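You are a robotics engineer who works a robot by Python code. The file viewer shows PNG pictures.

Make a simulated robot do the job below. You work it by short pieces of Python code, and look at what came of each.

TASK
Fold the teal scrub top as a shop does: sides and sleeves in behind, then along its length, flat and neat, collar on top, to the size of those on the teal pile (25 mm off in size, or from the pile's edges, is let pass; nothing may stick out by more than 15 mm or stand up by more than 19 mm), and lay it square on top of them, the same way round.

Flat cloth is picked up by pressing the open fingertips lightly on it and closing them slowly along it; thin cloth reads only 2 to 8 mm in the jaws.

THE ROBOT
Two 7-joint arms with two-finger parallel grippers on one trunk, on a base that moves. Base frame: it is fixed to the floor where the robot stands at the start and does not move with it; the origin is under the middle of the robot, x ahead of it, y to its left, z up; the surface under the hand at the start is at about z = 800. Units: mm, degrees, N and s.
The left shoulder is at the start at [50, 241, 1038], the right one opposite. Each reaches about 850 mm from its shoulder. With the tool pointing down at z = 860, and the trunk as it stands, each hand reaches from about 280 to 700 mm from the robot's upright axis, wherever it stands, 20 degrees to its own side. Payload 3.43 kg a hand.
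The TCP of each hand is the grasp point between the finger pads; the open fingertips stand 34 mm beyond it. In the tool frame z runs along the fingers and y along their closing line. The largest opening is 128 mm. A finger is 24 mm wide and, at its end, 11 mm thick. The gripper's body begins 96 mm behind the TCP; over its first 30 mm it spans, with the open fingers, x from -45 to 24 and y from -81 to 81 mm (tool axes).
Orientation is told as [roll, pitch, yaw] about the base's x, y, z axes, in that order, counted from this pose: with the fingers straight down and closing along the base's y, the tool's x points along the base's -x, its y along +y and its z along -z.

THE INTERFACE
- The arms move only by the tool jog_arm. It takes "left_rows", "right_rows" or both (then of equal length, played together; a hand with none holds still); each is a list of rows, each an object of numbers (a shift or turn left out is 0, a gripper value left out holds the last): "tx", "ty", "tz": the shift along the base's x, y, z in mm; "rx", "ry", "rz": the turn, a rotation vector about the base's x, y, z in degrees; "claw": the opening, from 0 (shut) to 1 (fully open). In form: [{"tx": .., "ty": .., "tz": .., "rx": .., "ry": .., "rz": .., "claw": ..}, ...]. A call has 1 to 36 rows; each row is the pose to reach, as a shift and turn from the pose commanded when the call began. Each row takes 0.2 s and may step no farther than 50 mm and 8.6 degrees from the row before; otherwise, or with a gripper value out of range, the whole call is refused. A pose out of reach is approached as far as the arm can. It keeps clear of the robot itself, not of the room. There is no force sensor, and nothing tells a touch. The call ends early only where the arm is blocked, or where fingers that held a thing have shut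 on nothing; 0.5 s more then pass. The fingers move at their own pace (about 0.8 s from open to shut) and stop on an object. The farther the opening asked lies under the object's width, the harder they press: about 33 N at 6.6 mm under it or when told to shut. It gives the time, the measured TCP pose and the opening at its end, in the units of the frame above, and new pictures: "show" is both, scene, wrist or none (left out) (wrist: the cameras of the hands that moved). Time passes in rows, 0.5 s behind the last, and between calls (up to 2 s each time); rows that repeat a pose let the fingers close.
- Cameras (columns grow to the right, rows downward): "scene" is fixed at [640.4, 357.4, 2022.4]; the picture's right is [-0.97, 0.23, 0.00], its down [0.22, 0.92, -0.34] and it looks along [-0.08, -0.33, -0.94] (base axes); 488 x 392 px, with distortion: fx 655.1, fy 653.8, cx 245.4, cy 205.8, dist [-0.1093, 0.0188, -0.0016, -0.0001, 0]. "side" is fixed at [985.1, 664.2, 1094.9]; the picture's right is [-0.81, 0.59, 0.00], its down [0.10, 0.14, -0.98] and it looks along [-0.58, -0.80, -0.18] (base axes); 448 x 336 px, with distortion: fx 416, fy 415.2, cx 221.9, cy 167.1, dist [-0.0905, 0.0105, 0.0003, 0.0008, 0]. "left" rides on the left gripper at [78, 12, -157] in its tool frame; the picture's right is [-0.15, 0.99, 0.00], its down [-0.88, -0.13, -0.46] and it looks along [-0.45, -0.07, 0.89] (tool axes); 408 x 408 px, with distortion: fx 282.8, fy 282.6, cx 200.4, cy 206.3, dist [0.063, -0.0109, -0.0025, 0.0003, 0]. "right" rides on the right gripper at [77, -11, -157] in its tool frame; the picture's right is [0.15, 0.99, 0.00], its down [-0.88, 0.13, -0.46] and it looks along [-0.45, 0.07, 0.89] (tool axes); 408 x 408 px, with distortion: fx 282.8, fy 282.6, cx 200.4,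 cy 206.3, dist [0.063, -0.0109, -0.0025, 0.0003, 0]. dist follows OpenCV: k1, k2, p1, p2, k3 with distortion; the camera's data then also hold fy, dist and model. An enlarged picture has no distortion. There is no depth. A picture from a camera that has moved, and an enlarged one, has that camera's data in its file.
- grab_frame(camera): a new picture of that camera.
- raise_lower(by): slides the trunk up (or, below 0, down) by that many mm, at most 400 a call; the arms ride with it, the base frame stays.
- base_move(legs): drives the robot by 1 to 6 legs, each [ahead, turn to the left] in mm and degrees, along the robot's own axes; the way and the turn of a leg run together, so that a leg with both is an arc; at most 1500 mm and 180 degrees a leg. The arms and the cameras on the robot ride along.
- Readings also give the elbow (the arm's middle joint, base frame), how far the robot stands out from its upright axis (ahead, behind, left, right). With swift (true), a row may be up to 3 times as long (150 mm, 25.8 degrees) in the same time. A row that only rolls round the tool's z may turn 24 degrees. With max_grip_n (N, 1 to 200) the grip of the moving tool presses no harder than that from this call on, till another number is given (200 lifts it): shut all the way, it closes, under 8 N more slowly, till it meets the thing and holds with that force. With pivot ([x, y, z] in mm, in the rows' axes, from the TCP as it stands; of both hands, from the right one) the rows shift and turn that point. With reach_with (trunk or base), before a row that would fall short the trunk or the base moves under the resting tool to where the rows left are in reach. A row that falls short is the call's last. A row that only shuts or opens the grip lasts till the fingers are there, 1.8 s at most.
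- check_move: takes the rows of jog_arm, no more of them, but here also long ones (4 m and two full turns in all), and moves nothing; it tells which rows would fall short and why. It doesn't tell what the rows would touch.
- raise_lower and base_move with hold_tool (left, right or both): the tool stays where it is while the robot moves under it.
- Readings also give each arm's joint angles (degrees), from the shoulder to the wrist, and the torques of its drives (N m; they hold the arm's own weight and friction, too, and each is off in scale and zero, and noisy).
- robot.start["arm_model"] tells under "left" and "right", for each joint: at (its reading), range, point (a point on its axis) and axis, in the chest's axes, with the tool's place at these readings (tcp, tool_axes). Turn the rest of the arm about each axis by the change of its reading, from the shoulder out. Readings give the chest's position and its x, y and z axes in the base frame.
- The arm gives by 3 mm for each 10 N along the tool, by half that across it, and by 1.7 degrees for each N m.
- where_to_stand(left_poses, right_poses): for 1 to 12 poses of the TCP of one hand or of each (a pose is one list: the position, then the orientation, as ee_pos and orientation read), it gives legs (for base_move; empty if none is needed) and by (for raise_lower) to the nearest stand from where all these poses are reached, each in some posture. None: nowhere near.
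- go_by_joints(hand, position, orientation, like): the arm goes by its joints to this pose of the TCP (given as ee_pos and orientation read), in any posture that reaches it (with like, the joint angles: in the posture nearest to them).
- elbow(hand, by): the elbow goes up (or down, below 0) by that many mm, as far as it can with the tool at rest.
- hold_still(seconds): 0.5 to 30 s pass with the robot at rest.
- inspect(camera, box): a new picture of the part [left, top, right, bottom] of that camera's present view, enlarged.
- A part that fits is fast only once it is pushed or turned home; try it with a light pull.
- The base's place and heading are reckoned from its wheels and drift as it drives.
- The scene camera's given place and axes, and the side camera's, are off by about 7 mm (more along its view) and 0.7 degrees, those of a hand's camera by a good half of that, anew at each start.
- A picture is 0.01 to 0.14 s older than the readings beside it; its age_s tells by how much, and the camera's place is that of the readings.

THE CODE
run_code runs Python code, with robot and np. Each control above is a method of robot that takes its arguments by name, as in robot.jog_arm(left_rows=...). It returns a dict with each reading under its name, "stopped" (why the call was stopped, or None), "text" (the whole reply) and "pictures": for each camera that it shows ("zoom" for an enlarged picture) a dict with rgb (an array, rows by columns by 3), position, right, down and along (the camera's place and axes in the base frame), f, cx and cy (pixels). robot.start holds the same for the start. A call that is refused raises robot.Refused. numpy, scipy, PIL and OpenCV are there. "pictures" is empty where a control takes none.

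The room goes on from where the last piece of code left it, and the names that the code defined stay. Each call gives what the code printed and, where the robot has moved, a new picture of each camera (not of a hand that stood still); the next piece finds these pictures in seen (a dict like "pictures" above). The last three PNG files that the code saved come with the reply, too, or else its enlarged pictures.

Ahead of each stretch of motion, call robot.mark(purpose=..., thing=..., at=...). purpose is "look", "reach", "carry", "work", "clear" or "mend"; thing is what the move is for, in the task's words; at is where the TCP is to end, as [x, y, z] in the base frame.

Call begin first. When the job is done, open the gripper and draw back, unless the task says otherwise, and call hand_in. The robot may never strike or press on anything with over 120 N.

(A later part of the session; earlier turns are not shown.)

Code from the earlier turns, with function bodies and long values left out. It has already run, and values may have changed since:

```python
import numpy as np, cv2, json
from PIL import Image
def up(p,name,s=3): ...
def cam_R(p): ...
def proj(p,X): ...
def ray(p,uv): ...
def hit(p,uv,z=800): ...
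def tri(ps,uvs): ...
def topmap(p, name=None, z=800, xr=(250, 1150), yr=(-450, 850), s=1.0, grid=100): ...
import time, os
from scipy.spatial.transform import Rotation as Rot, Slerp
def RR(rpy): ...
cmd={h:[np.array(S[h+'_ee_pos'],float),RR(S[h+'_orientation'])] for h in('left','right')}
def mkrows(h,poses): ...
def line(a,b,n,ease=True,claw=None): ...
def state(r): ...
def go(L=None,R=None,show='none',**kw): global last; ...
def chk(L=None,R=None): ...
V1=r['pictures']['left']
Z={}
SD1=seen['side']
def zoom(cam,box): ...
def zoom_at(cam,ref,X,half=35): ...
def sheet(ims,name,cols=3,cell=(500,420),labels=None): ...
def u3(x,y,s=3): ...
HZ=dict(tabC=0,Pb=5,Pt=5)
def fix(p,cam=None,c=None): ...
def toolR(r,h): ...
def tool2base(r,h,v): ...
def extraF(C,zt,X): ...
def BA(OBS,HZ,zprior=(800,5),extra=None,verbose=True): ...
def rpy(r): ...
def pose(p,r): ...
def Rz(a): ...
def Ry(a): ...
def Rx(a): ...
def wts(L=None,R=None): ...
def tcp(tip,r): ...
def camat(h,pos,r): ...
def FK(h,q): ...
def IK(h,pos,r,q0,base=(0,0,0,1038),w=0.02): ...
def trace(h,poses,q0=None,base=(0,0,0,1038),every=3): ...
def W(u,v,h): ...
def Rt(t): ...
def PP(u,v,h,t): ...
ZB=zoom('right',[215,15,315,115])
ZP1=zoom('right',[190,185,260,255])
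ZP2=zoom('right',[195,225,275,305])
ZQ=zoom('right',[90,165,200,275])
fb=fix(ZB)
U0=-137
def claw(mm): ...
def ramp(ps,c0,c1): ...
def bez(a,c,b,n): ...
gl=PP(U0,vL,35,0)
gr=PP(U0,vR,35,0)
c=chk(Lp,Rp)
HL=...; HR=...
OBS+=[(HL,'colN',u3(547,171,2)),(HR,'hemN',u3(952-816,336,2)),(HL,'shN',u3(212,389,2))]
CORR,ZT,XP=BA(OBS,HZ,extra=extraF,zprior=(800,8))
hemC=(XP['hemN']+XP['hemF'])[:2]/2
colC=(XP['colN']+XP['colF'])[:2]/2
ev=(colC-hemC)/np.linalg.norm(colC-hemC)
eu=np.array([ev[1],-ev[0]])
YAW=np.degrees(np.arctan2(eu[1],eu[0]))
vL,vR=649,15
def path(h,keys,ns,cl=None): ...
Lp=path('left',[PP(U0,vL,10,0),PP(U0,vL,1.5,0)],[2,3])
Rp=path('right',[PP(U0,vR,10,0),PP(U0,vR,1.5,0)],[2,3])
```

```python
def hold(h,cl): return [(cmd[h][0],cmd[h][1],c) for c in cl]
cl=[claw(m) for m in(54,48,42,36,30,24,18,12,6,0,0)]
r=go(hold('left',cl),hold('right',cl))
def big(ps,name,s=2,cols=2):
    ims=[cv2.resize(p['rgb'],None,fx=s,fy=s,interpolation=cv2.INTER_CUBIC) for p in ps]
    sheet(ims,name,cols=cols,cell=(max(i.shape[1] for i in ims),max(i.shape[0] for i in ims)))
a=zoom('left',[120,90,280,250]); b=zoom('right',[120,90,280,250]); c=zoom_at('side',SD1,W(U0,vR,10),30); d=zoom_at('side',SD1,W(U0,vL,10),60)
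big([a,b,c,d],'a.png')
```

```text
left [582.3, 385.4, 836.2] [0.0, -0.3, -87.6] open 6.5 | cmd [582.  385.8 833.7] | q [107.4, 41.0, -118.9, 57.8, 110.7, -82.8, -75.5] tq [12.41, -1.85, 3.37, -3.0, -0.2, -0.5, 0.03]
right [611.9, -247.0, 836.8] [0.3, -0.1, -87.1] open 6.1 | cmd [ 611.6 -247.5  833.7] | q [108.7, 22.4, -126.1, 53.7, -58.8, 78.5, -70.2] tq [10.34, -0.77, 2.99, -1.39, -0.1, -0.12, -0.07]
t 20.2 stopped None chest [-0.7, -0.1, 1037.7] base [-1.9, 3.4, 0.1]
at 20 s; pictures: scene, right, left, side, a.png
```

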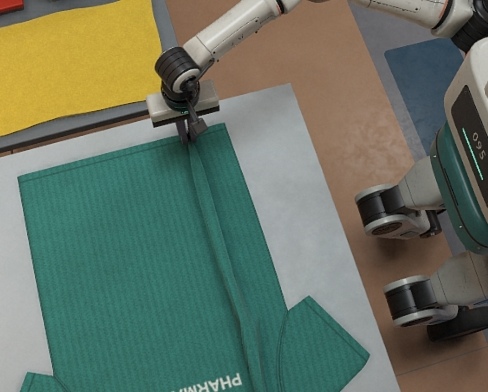

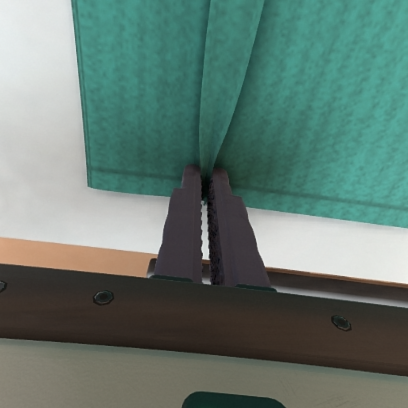

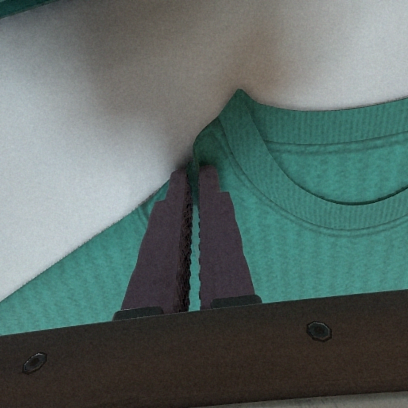

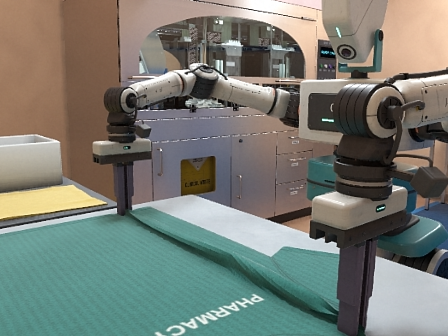

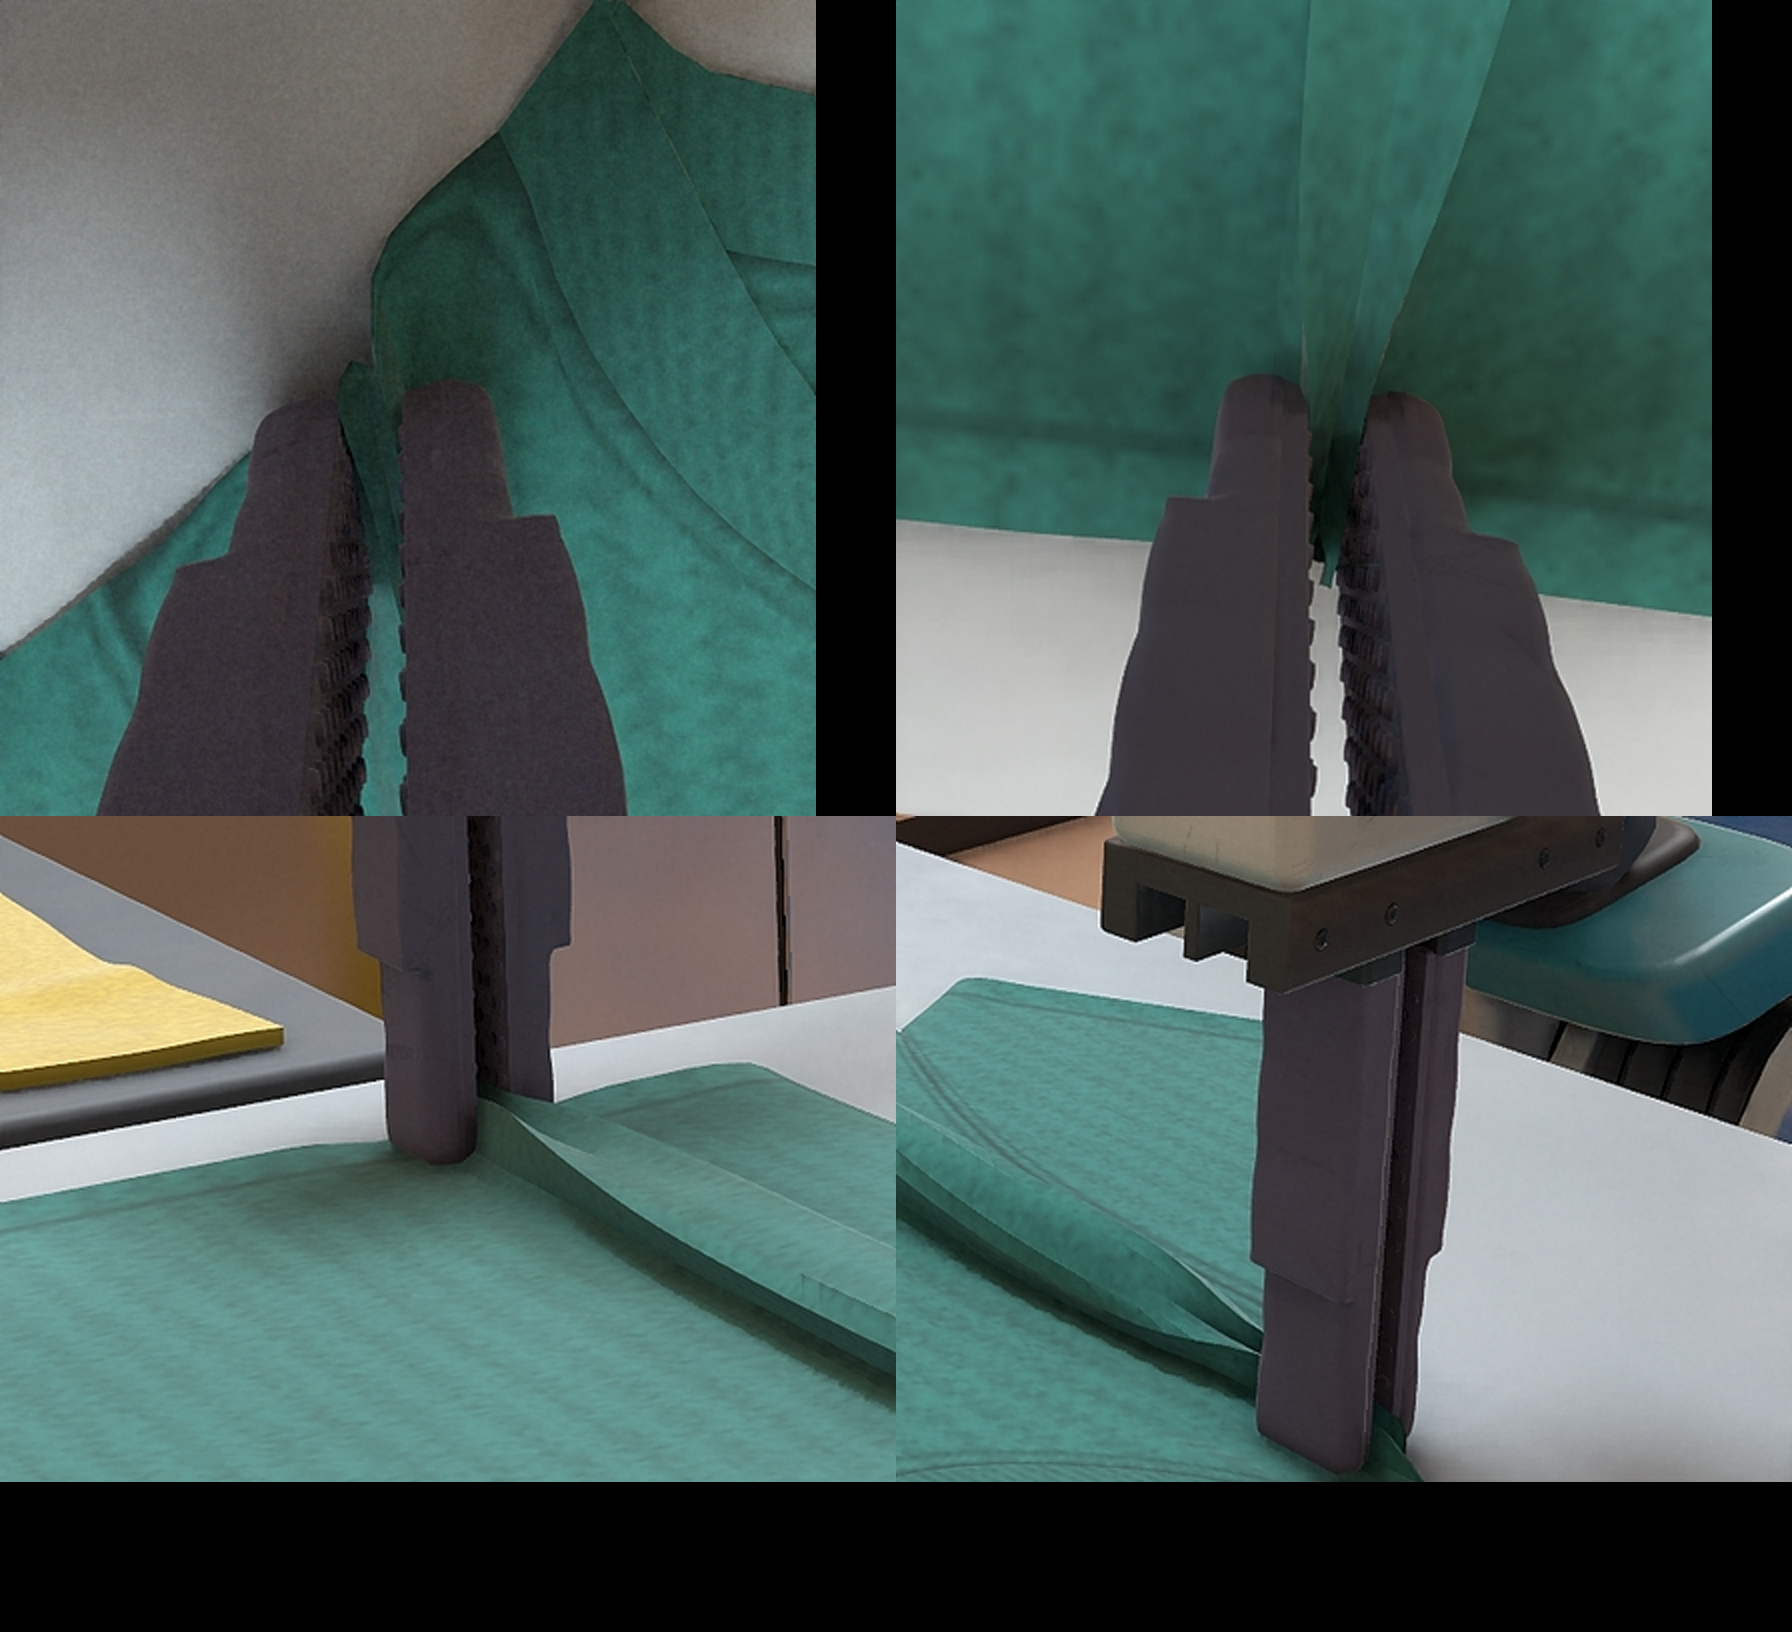

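```python
def both(keys,ns,dv=0):
    L=path('left',[PP(u,vL+dv+0,h,t) for u,h,t in keys],ns); R=path('right',[PP(u,vR-dv,h,t) for u,h,t in keys],ns); return L,R
Lp,Rp=both([(U0,20,0),(-142,70,0),(-175,300,15)],[2,2,8],dv=1.5)
c=chk(Lp,Rp)
robot.mark(purpose='work',thing='teal scrub top: fold sides and sleeves in behind',at=[float(v) for v in Lp[-1][0]])
r=go(Lp,Rp,show='both'); print(r['left_elbow'],r['right_elbow'])
big([r['pictures'][k] for k in('scene','side','left','right')],'a.png')
```

```text
every row is in reach
left [535.1, 384.8, 1130.7] [14.9, 0.1, -87.6] open 6.5 | cmd [ 535.2  385.2 1131. ] | q [137.6, 42.5, -111.2, 59.3, 108.8, -103.7, -73.2] tq [12.12, -5.1, 5.01, -3.3, -0.4, 0.04, 0.05]
right [564.9, -250.2, 1130.7] [14.9, -0.1, -87.3] open 6.1 | cmd [ 564.9 -251.1 1131. ] | q [138.1, 26.2, -118.4, 56.6, -58.3, 96.3, -67.8] tq [9.97, -2.71, 4.08, -2.79, -0.47, -0.28, -0.1]
t 23.1 stopped None chest [0.3, 0.2, 1038.3] base [-1.9, 3.4, 0.1]
[218.0, 437.0, 1211.0] [248.0, -362.0, 1245.0]
Traceback (most recent call last):
  File "code23", line 8, in <module>
    big([r['pictures'][k] for k in('scene','side','left','right')],'a.png')
         ~~~~~~~~~~~~~^^^
KeyError: 'side'
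at 24 s; pictures: scene, right, left, side
```

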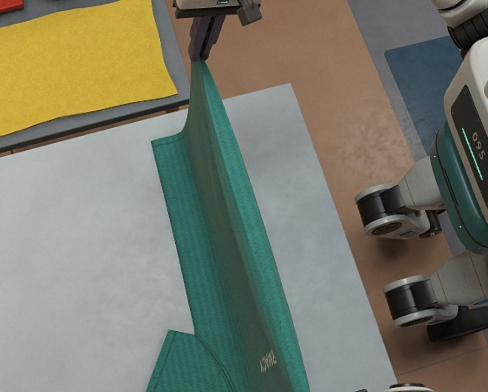

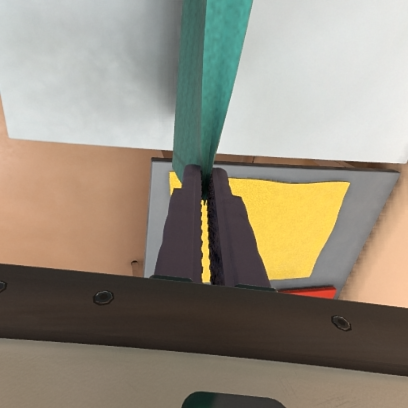

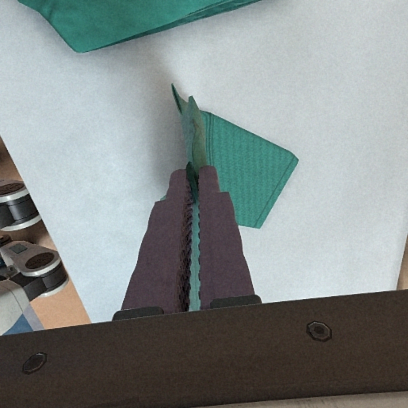

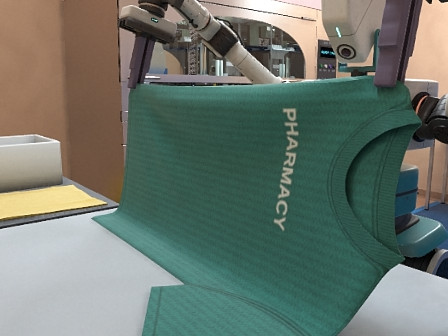

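```python
a=zoom('scene',[120,30,320,190]); b=zoom('scene',[130,230,330,392]); c=zoom('right',[110,0,310,200]); d=zoom('left',[110,60,310,260]); e=zoom('side',[70,60,290,260])
big([a,b,c,d],'a.png'); up(e,'b.png',3)
sc=fix(seen['scene'],'scene'); sd=fix(seen['side'],'side')
def UV(X): return np.round([(X[:2]-hemC)@eu,(X[:2]-hemC)@ev,X[2]-ZT],1)
print('hemF',UV(hit(sc,(151.5,141),802)),'pitF',UV(hit(sc,(194,335),802)),'slvLoF',UV(hit(sc,(168,330),802)))
```

```text
hemF [-63.   -1.1   3.8] pitF [-46.2 411.3   3.8] slvLoF [ -1.7 388.9   3.8]
at 29 s; pictures: a.png, b.png
```

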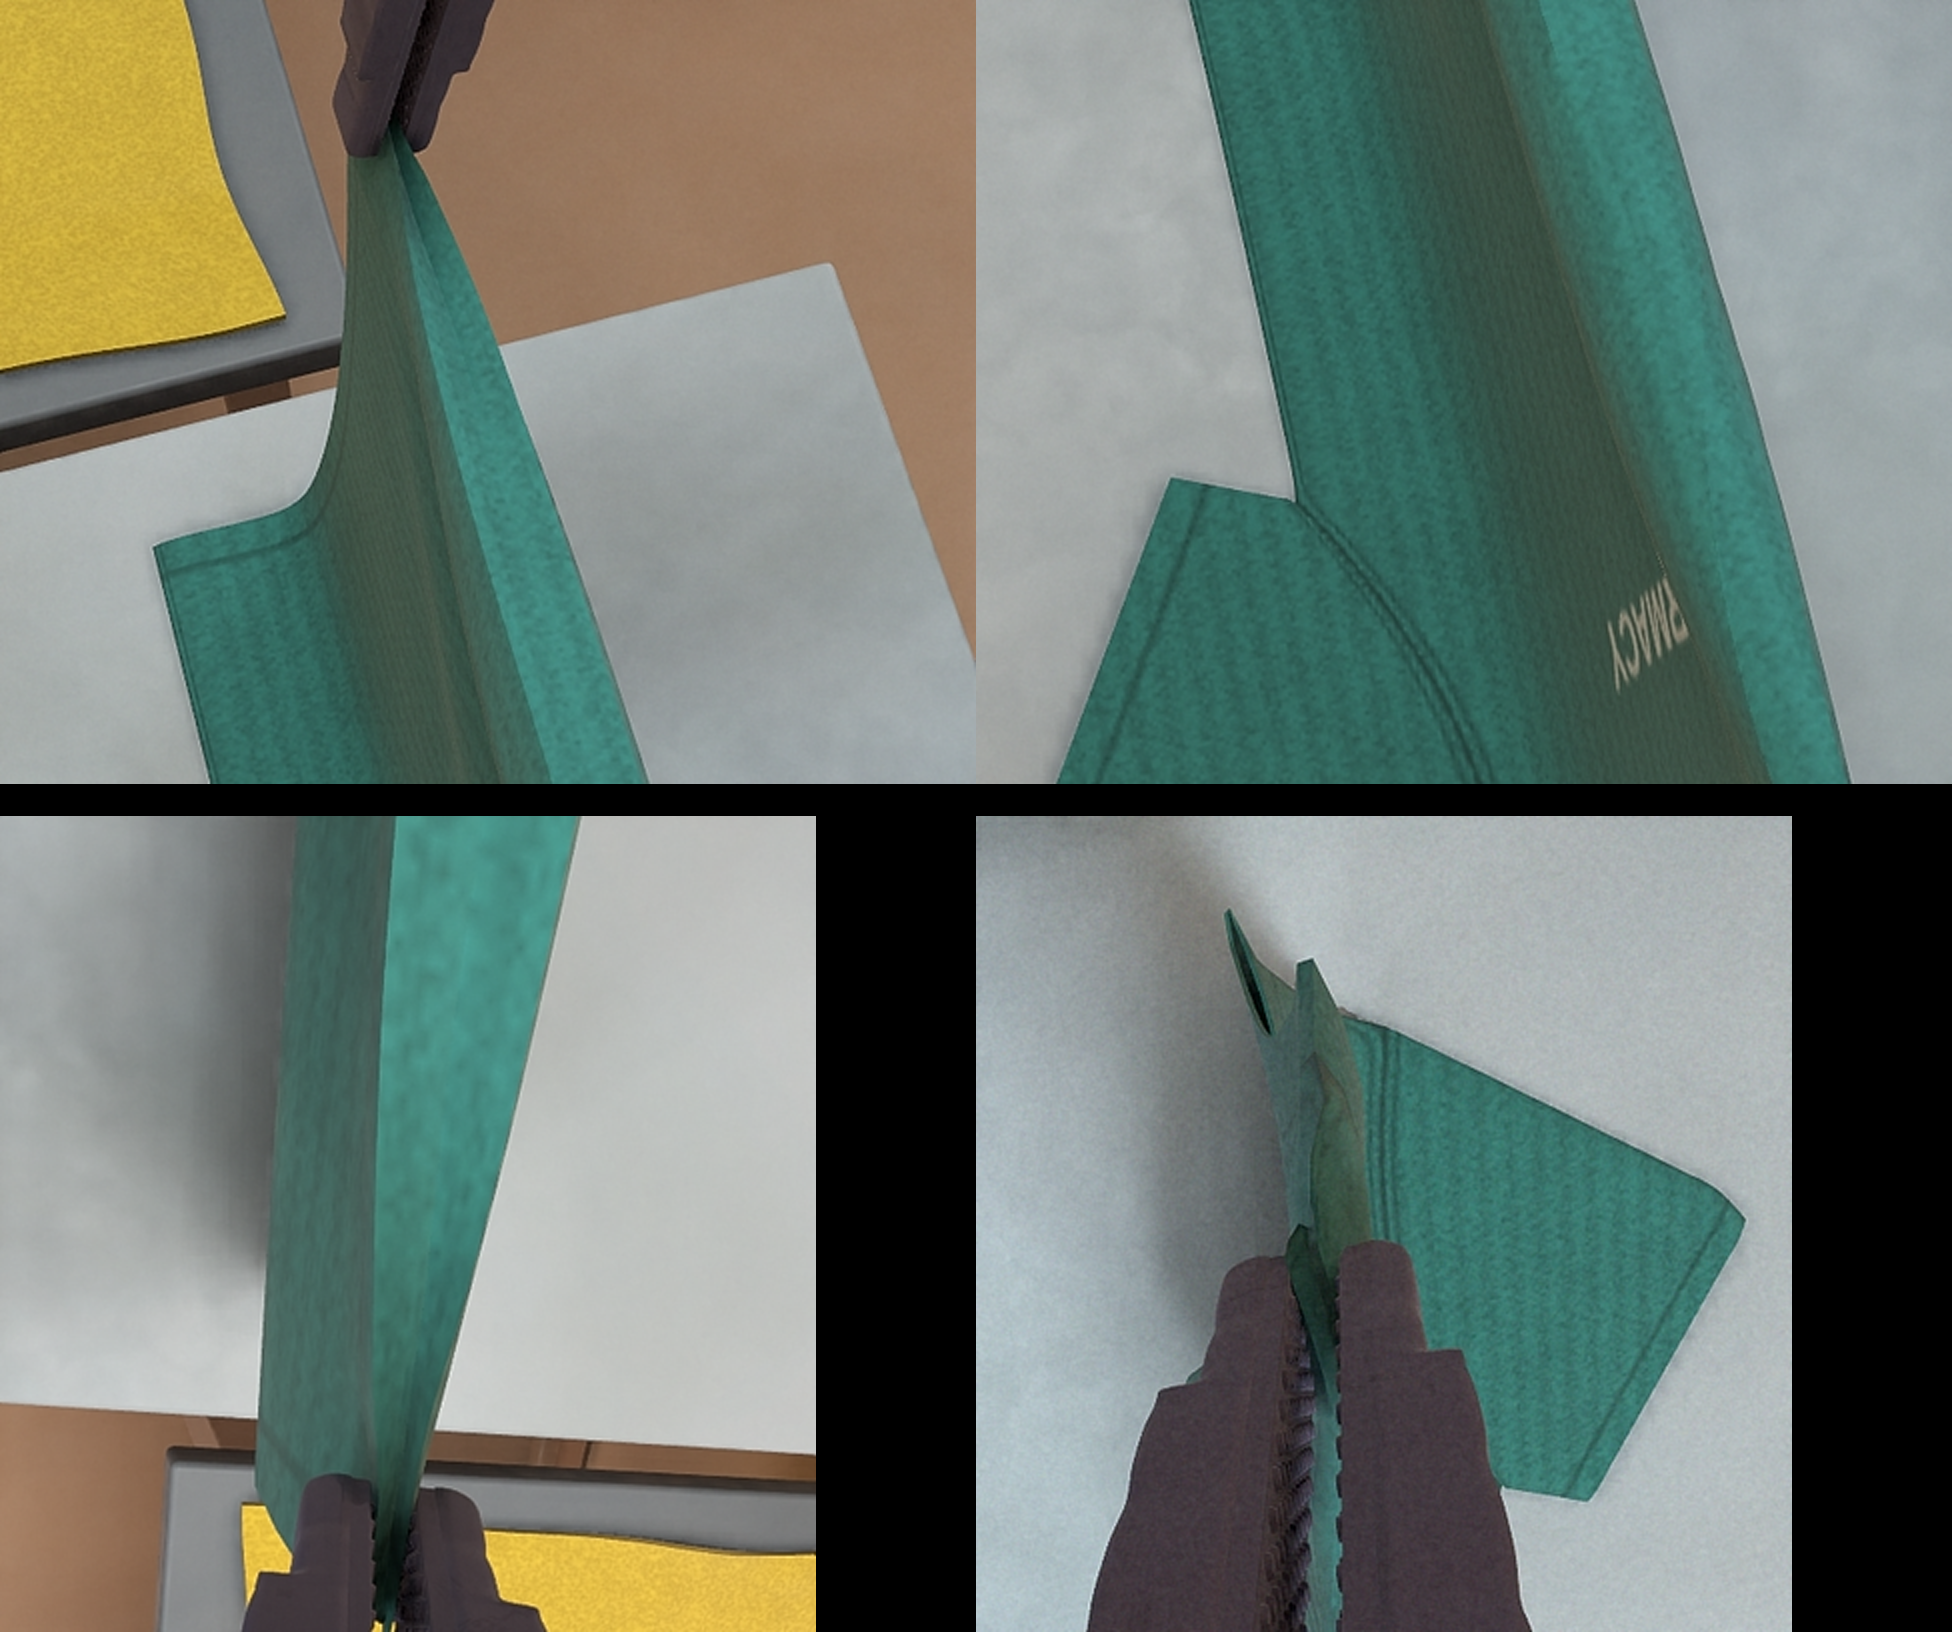

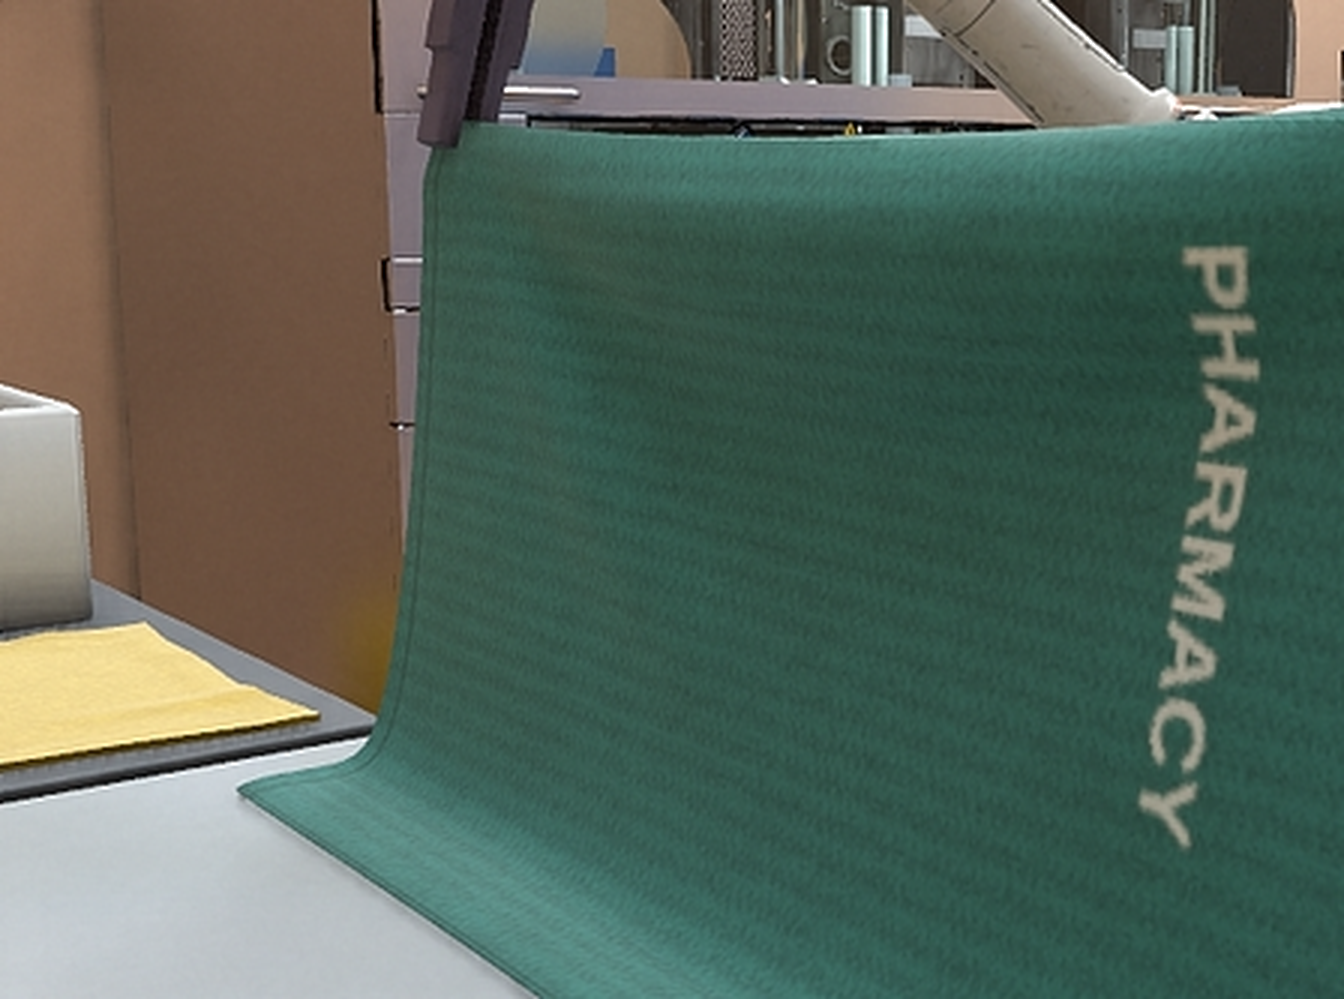

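```python
from scipy.spatial import cKDTree
def sim2d(X,pin,pinpos,T,ell=22.,mu_t=.5,mu_c=.6,l=8.,th=4.,dt=2.5e-4,snaps=(),ground=None,damp=6.):
    X=X.copy(); n=len(X); V=np.zeros_like(X); m=1/9810.; k=500.; kb=ell**3/l/l; kc=150.; out=[]; snaps=list(snaps)
    for it in range(int(T/dt)):
        t=it*dt
        e=X[1:]-X[:-1]; L=np.sqrt((e*e).sum(1)); d=e/L[:,None]
        f=(k*(L-l)+0.02*((V[1:]-V[:-1])*d).sum(1))[:,None]*d
        F=np.zeros_like(X); F[:,1]-=1; F-=damp*m*V
        ang=np.arctan2(d[:-1,0]*d[1:,1]-d[:-1,1]*d[1:,0],(d[:-1]*d[1:]).sum(1)); M=np.r_[0,kb*ang,0]
        nn=np.stack([-d[:,1],d[:,0]],1); g=((M[1:]-M[:-1])/L)[:,None]*nn
        F[:-1]+=f-g; F[1:]+=g-f
        if it%20==0:
            mid=(X[1:]+X[:-1])/2; D=((X[:,None]-mid[None])**2).sum(2); I,J=np.nonzero(D<(l/2+th+4)**2); ok=(I<J-1)|(I>J+2); I=I[ok];J=J[ok]
        if len(I):
            s=np.clip(((X[I]-X[J])*d[J]).sum(1)/L[J],0,1); q=X[I]-X[J]-s[:,None]*e[J]; dist=np.sqrt((q*q).sum(1))+1e-9; a=dist<th
            i,j,s,nq=I[a],J[a],s[a],q[a]/dist[a,None]; N=kc*0.3*(th-dist[a])
            def add(G,fv):
                for c in(0,1): G[:,c]+=np.bincount(i,fv[:,c],n)-np.bincount(j,fv[:,c]*(1-s),n)-np.bincount(j+1,fv[:,c]*s,n)
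            add(F,N[:,None]*nq)
        else: i=[]
        gz=0 if ground is None else ground(X[:,0])
        Ng=np.maximum(0,kc*(th/2+gz-X[:,1])); F[:,1]+=Ng-0.05*V[:,1]*(Ng>0)
        V+=F*dt/m
        if len(i):
            tq=np.stack([-nq[:,1],nq[:,0]],1); vt=((V[i]-V[j]*(1-s)[:,None]-V[j+1]*s[:,None])*tq).sum(1)
            lim=mu_c*N*dt/m; add(V,-np.clip(vt*0.25,-lim,lim)[:,None]*tq)
        lim=mu_t*Ng*dt/m; V[:,0]-=np.clip(V[:,0],-lim,lim)
        pp=pinpos(t)
        if pp is not None: V[pin]=(pp-X[pin])/dt
        X+=V*dt
        if snaps and t>=snaps[0]: out.append(X.copy()); snaps.pop(0)
    return X,out
def draw(curves,name=None,xr=(-400,120),zr=(-10,330),s=1.5,title=''):
    im=np.full((int((zr[1]-zr[0])*s),int((xr[1]-xr[0])*s),3),255,np.uint8)
    for x in range(xr[0],xr[1],50): cv2.line(im,(int((x-xr[0])*s),0),(int((x-xr[0])*s),im.shape[0]),(225,225,225),1); cv2.putText(im,str(x),(int((x-xr[0])*s),25),0,.4,(0,0,0),1)
    cv2.line(im,(0,int(zr[1]*s)),(im.shape[1],int(zr[1]*s)),(0,0,0),1)
    for i,X in enumerate(curves):
        col=[(200,0,0),(0,150,0),(0,0,220),(200,120,0),(150,0,150),(0,150,150)][i%6] if i<len(curves)-1 else (0,0,0)
        cv2.polylines(im,[np.stack([(X[:,0]-xr[0])*s,(zr[1]-X[:,1])*s],1).round().astype(np.int32)],False,col,1,cv2.LINE_AA)
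    cv2.putText(im,title,(5,12),0,.45,(0,0,0),1)
    if name: Image.fromarray(im).save(name)
    return im
def hang(nf,nb,u,h,l=8.):
    # flap nodes, then body nodes, both hanging from the fingertips at (u,h)
    A=[(u-2.2,h-l*i) for i in range(nf,-1,-1)]; B=[(u+2.2,h-l*i) for i in range(nb+1)]
    return np.array(A+[(u-4,h+7.8),(u+4,h+7.8)]+B,float),np.arange(nf,nf+4)
def pinfun(keys):
    K=np.array(keys,float); loc=np.array([(-2.2,0),(-4,7.8),(4,7.8),(2.2,0)])
    def f(t):
        if t>K[-1,0]: return None
        u,h,a=[np.interp(t,K[:,0],K[:,i]) for i in(1,2,3)]; c,s=np.cos(np.radians(a)),np.sin(np.radians(a))
        return loc@np.array([[c,s],[-s,c]])+[u,h]
    return f
t0=time.time(); ims=[]
for ell,mu in((16,.5),(22,.5),(28,.5),(22,.9)):
    X,pin=hang(11,45,-260,370)
    X,o=sim2d(X,pin,pinfun([(0,-260,370,0),(.1,-260,370,0),(.3,-300,350,0),(1.0,-420,200,0),(1.8,-455,300,15),(2.2,-455,300,15)]),2.2,ell=ell,mu_t=mu)
    print(ell,mu,X[-1]+[455,0],X[0]+[455,0]); ims.append(draw([X],xr=(-550,-250)))
Image.fromarray(np.hstack(ims)).save('a.png'); print(time.time()-t0)
```

```text
16 0.5 [110.71577491   1.99333313] [1.13102903e-01 2.11390690e+02]
22 0.5 [112.67112486   1.99333931] [  1.05114779 211.4400161 ]
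28 0.5 [115.21948899   1.99351897] [  0.69622526 211.48175714]
22 0.9 [124.02980729   1.9933681 ] [  1.62397194 211.47427155]
5.183737277984619
at 29 s; pictures: a.png
```

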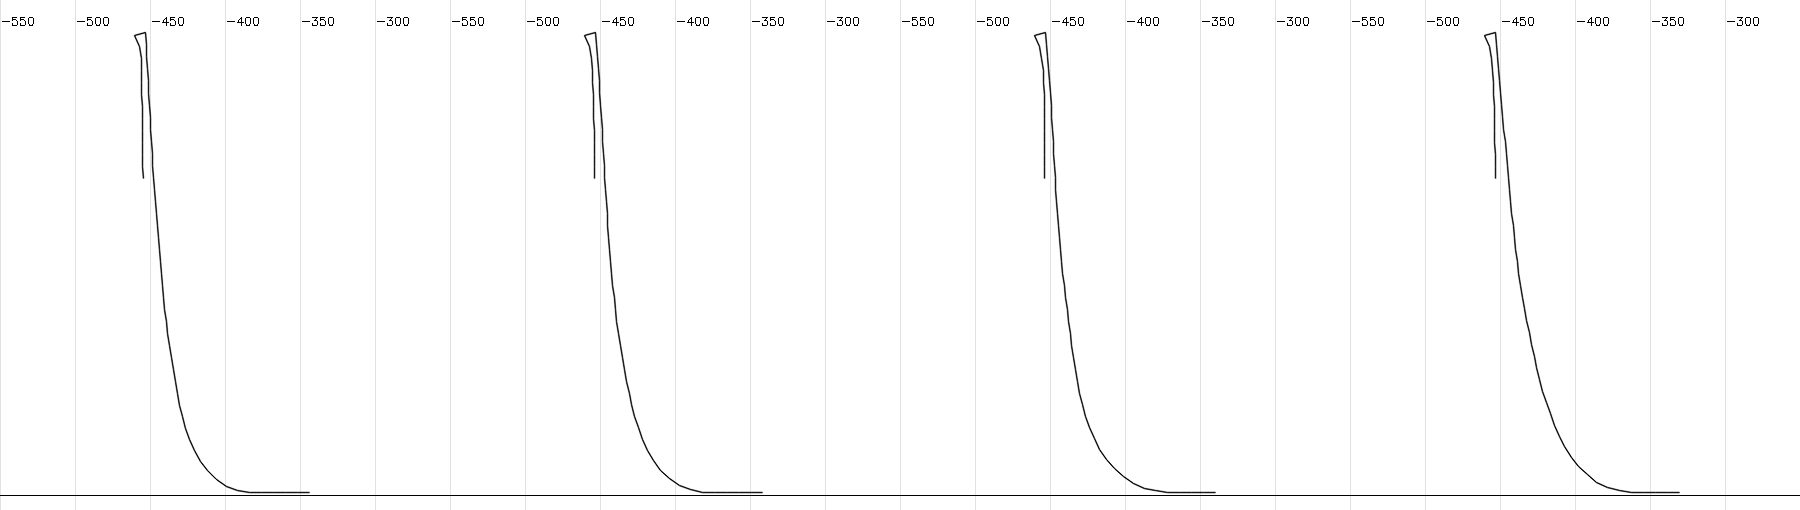

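```python
def timed(keys,v=200.):
    out=[];t=0
    for i,k in enumerate(keys):
        if i: t+=max(np.hypot(k[0]-keys[i-1][0],k[1]-keys[i-1][1])/v,0.25 if k[:2]==keys[i-1][:2] else 0)
        out.append((t,)+tuple(k))
    return out
def trial(keys,nf,nb,**kw):
    K=timed(keys); X,pin=hang(nf,nb,keys[0][0],keys[0][1]); T=K[-1][0]
    X,o=sim2d(X,pin,pinfun(K),T+0.5,snaps=[k[0]-1e-3 for k in K[1:]],**kw)
    s='far %.0f near %.0f W %.0f top %.0f flapEnd %.0f farEnd %.0f'%(X[:,0].max(),X[:,0].min(),np.ptp(X[:,0]),X[:,1].max(),X[0,0],X[-1,0])
    return X,o,s
keys=[(-300,500,0),(-255,480,5),(-30,255,35),(-30,255,35),(-45,232,40),(-190,92,45),(-290,16,45),(-290,16,45)]
ims=[]
for kw in (dict(ell=22,mu_c=.6),dict(ell=22,mu_c=.3),dict(ell=30,mu_c=.9)):
  for nf,nb in((11,45),(27,61)):
    X,o,s=trial(keys,nf,nb,**kw); print(kw,nf,s,'| at reversal end',o[2][-1].round()); ims.append(draw(o[1:]+[X],title=str(kw)+s))
sheet(ims,'a.png',cols=2,cell=(780,510))
```

```text
{'ell': 22, 'mu_c': 0.6} 11 far -55 near -299 W 245 top 22 flapEnd -208 farEnd -164 | at reversal end [-163.    2.]
{'ell': 22, 'mu_c': 0.6} 27 far -56 near -297 W 242 top 26 flapEnd -77 farEnd -297 | at reversal end [-297.    2.]
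{'ell': 22, 'mu_c': 0.3} 11 far -55 near -299 W 245 top 22 flapEnd -208 farEnd -164 | at reversal end [-163.    2.]
{'ell': 22, 'mu_c': 0.3} 27 far -56 near -297 W 242 top 26 flapEnd -78 farEnd -297 | at reversal end [-297.    2.]
{'ell': 30, 'mu_c': 0.9} 11 far -56 near -296 W 240 top 31 flapEnd -208 farEnd -161 | at reversal end [-161.    2.]
{'ell': 30, 'mu_c': 0.9} 27 far -68 near -323 W 255 top 34 flapEnd -77 farEnd -323 | at reversal end [-322.    2.]
at 29 s; pictures: a.png
```

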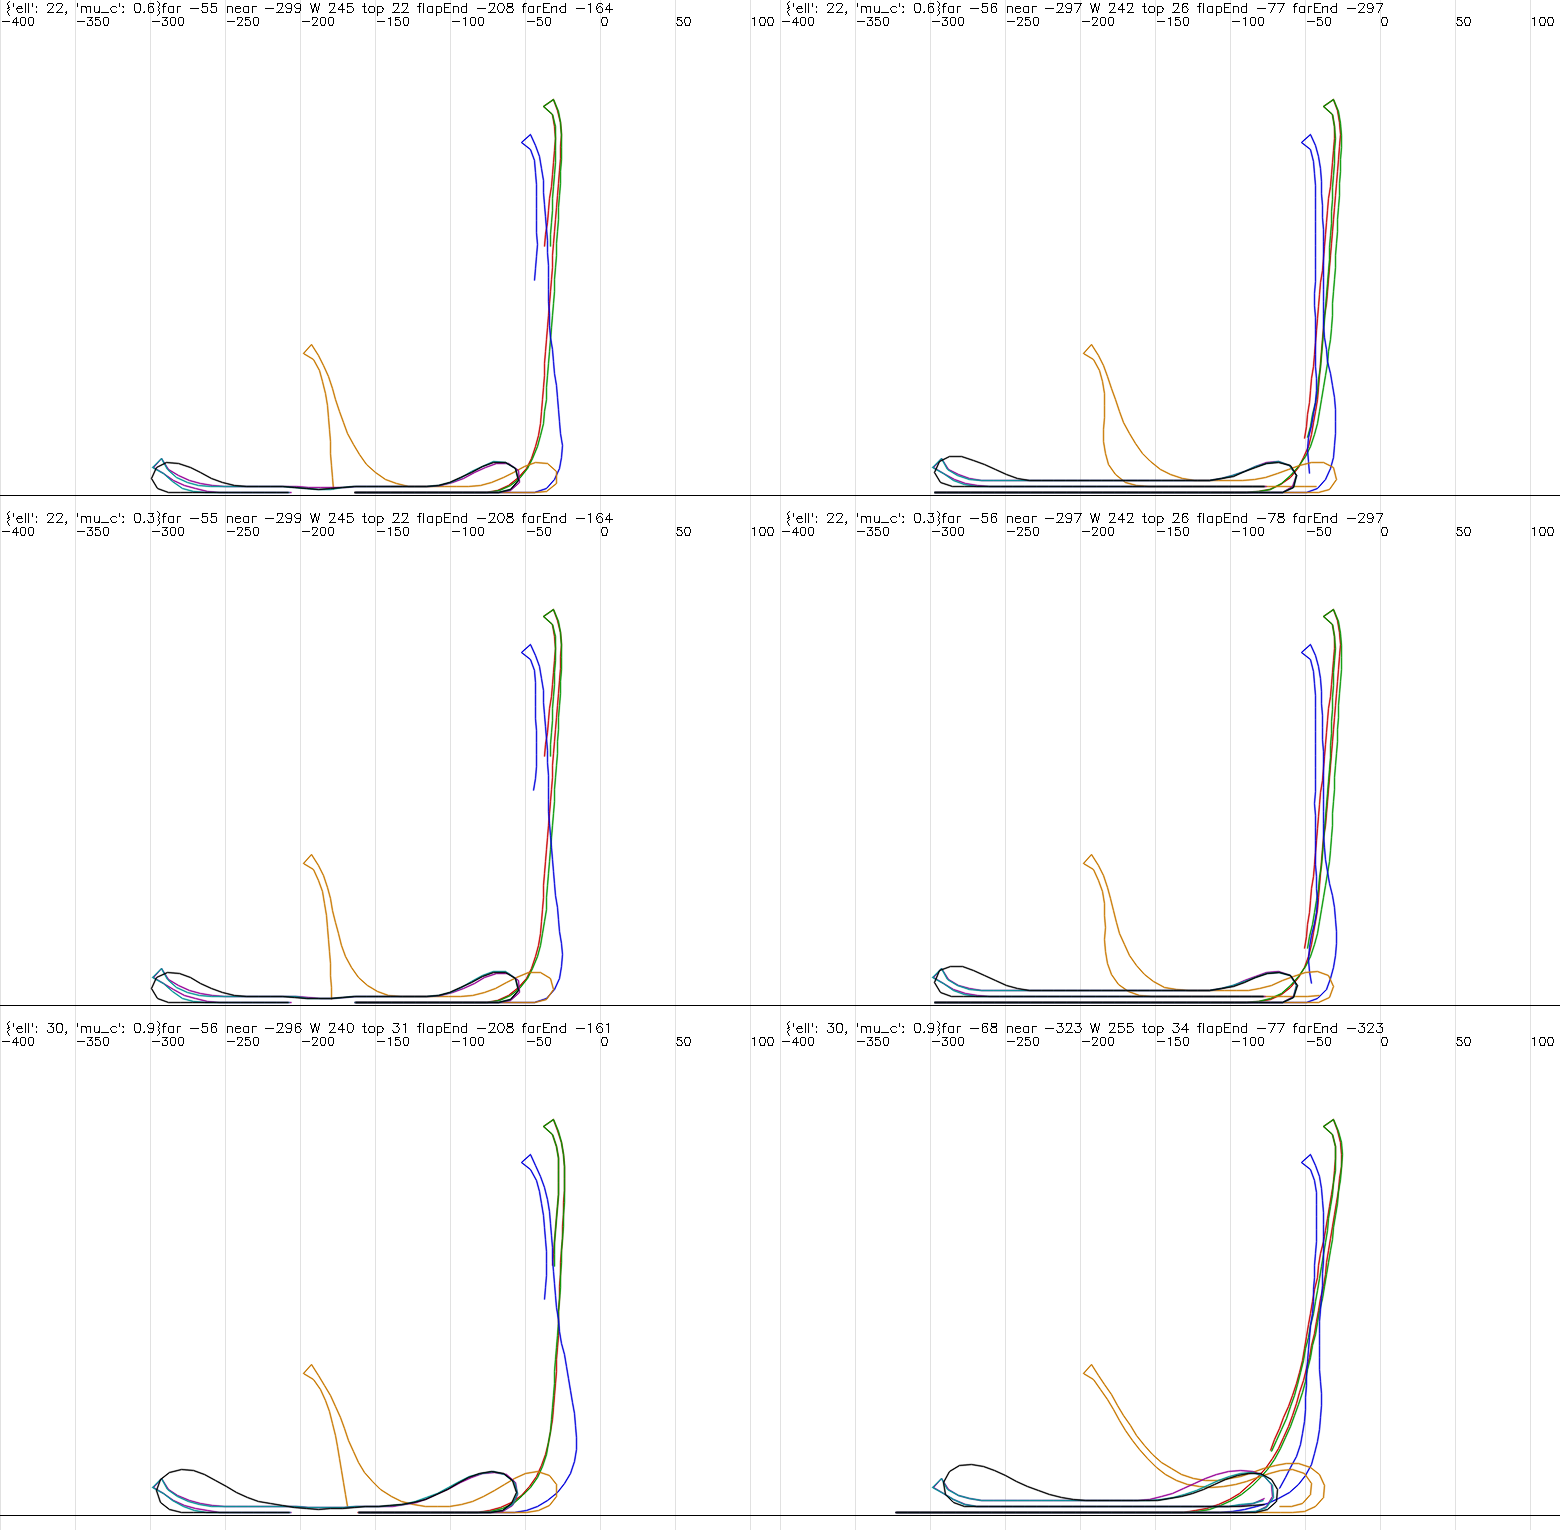

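```python
a=zoom('scene',[140,95,205,150]); b=zoom('side',[85,170,155,230])
cur={}
for ell in (10,16,24):
    X,pin=hang(11,45,20,370)
    X,o=sim2d(X,pin,pinfun([(0,20,370,0),(.1,20,370,0),(.3,-20,350,0),(1.0,-140,200,0),(1.8,-175,300,15),(2.2,-175,300,15)]),2.2,ell=ell,mu_t=.5)
    cur[ell]=X[15:]
ims=[]
for p in(a,b):
    im=cv2.resize(p['rgb'],None,fx=2,fy=2,interpolation=cv2.INTER_CUBIC)
    for (ell,X),col in zip(cur.items(),((255,0,0),(255,255,0),(0,0,255))):
        uv=proj(fix(p),np.array([W(u,-1,h+1) for u,h in X]))
        for q in uv: cv2.circle(im,(int(2*q[0]),int(2*q[1])),2,col,-1)
    ims.append(im)
sheet(ims,'a.png',cols=2,cell=(976,784))
```

```text
at 29 s; pictures: a.png
```

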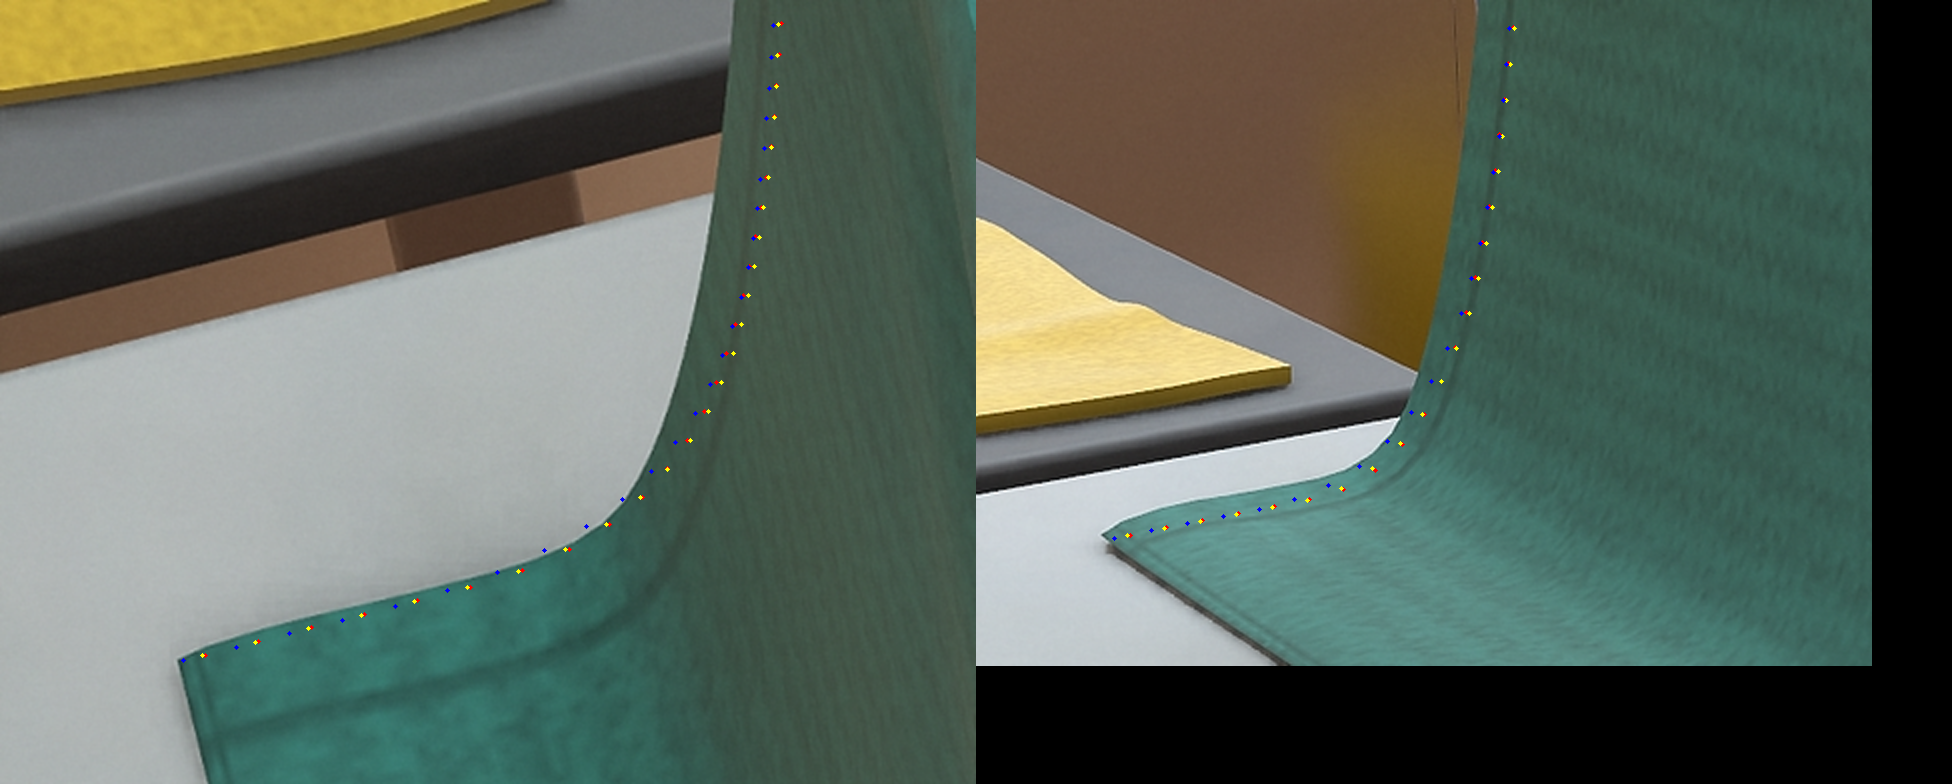

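```python
keys=[(-310,505,10),(-258,480,15),(-42,267,35),(-42,267,35),(-70,232,40),(-108,205,42),(-215,92,45),(-308,16,45),(-308,16,45)]
ims=[]
for kw in (dict(ell=12,mu_c=.6,mu_t=.4),dict(ell=18,mu_c=.3,mu_t=.5),dict(ell=24,mu_c=.9,mu_t=.35)):
  for nf,nb in((11,45),(27,61)):
    X,o,s=trial(keys,nf,nb,**kw); print(kw,nf,s,'| at reversal end',o[2][-1].round()); ims.append(draw(o[2:]+[X],title=str(kw)))
sheet(ims,'a.png',cols=2,cell=(780,510))
```

```text
{'ell': 12, 'mu_c': 0.6, 'mu_t': 0.4} 11 far -63 near -322 W 259 top 12 flapEnd -227 farEnd -167 | at reversal end [-166.    2.]
{'ell': 12, 'mu_c': 0.6, 'mu_t': 0.4} 27 far -68 near -319 W 251 top 16 flapEnd -95 farEnd -308 | at reversal end [-308.    2.]
{'ell': 18, 'mu_c': 0.3, 'mu_t': 0.5} 11 far -63 near -319 W 256 top 18 flapEnd -226 farEnd -166 | at reversal end [-165.    2.]
{'ell': 18, 'mu_c': 0.3, 'mu_t': 0.5} 27 far -69 near -318 W 248 top 20 flapEnd -96 farEnd -308 | at reversal end [-308.    2.]
{'ell': 24, 'mu_c': 0.9, 'mu_t': 0.35} 11 far -65 near -316 W 251 top 25 flapEnd -226 farEnd -164 | at reversal end [-163.    2.]
{'ell': 24, 'mu_c': 0.9, 'mu_t': 0.35} 27 far -79 near -323 W 244 top 31 flapEnd -95 farEnd -323 | at reversal end [-309.    2.]
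at 29 s; pictures: a.png
```

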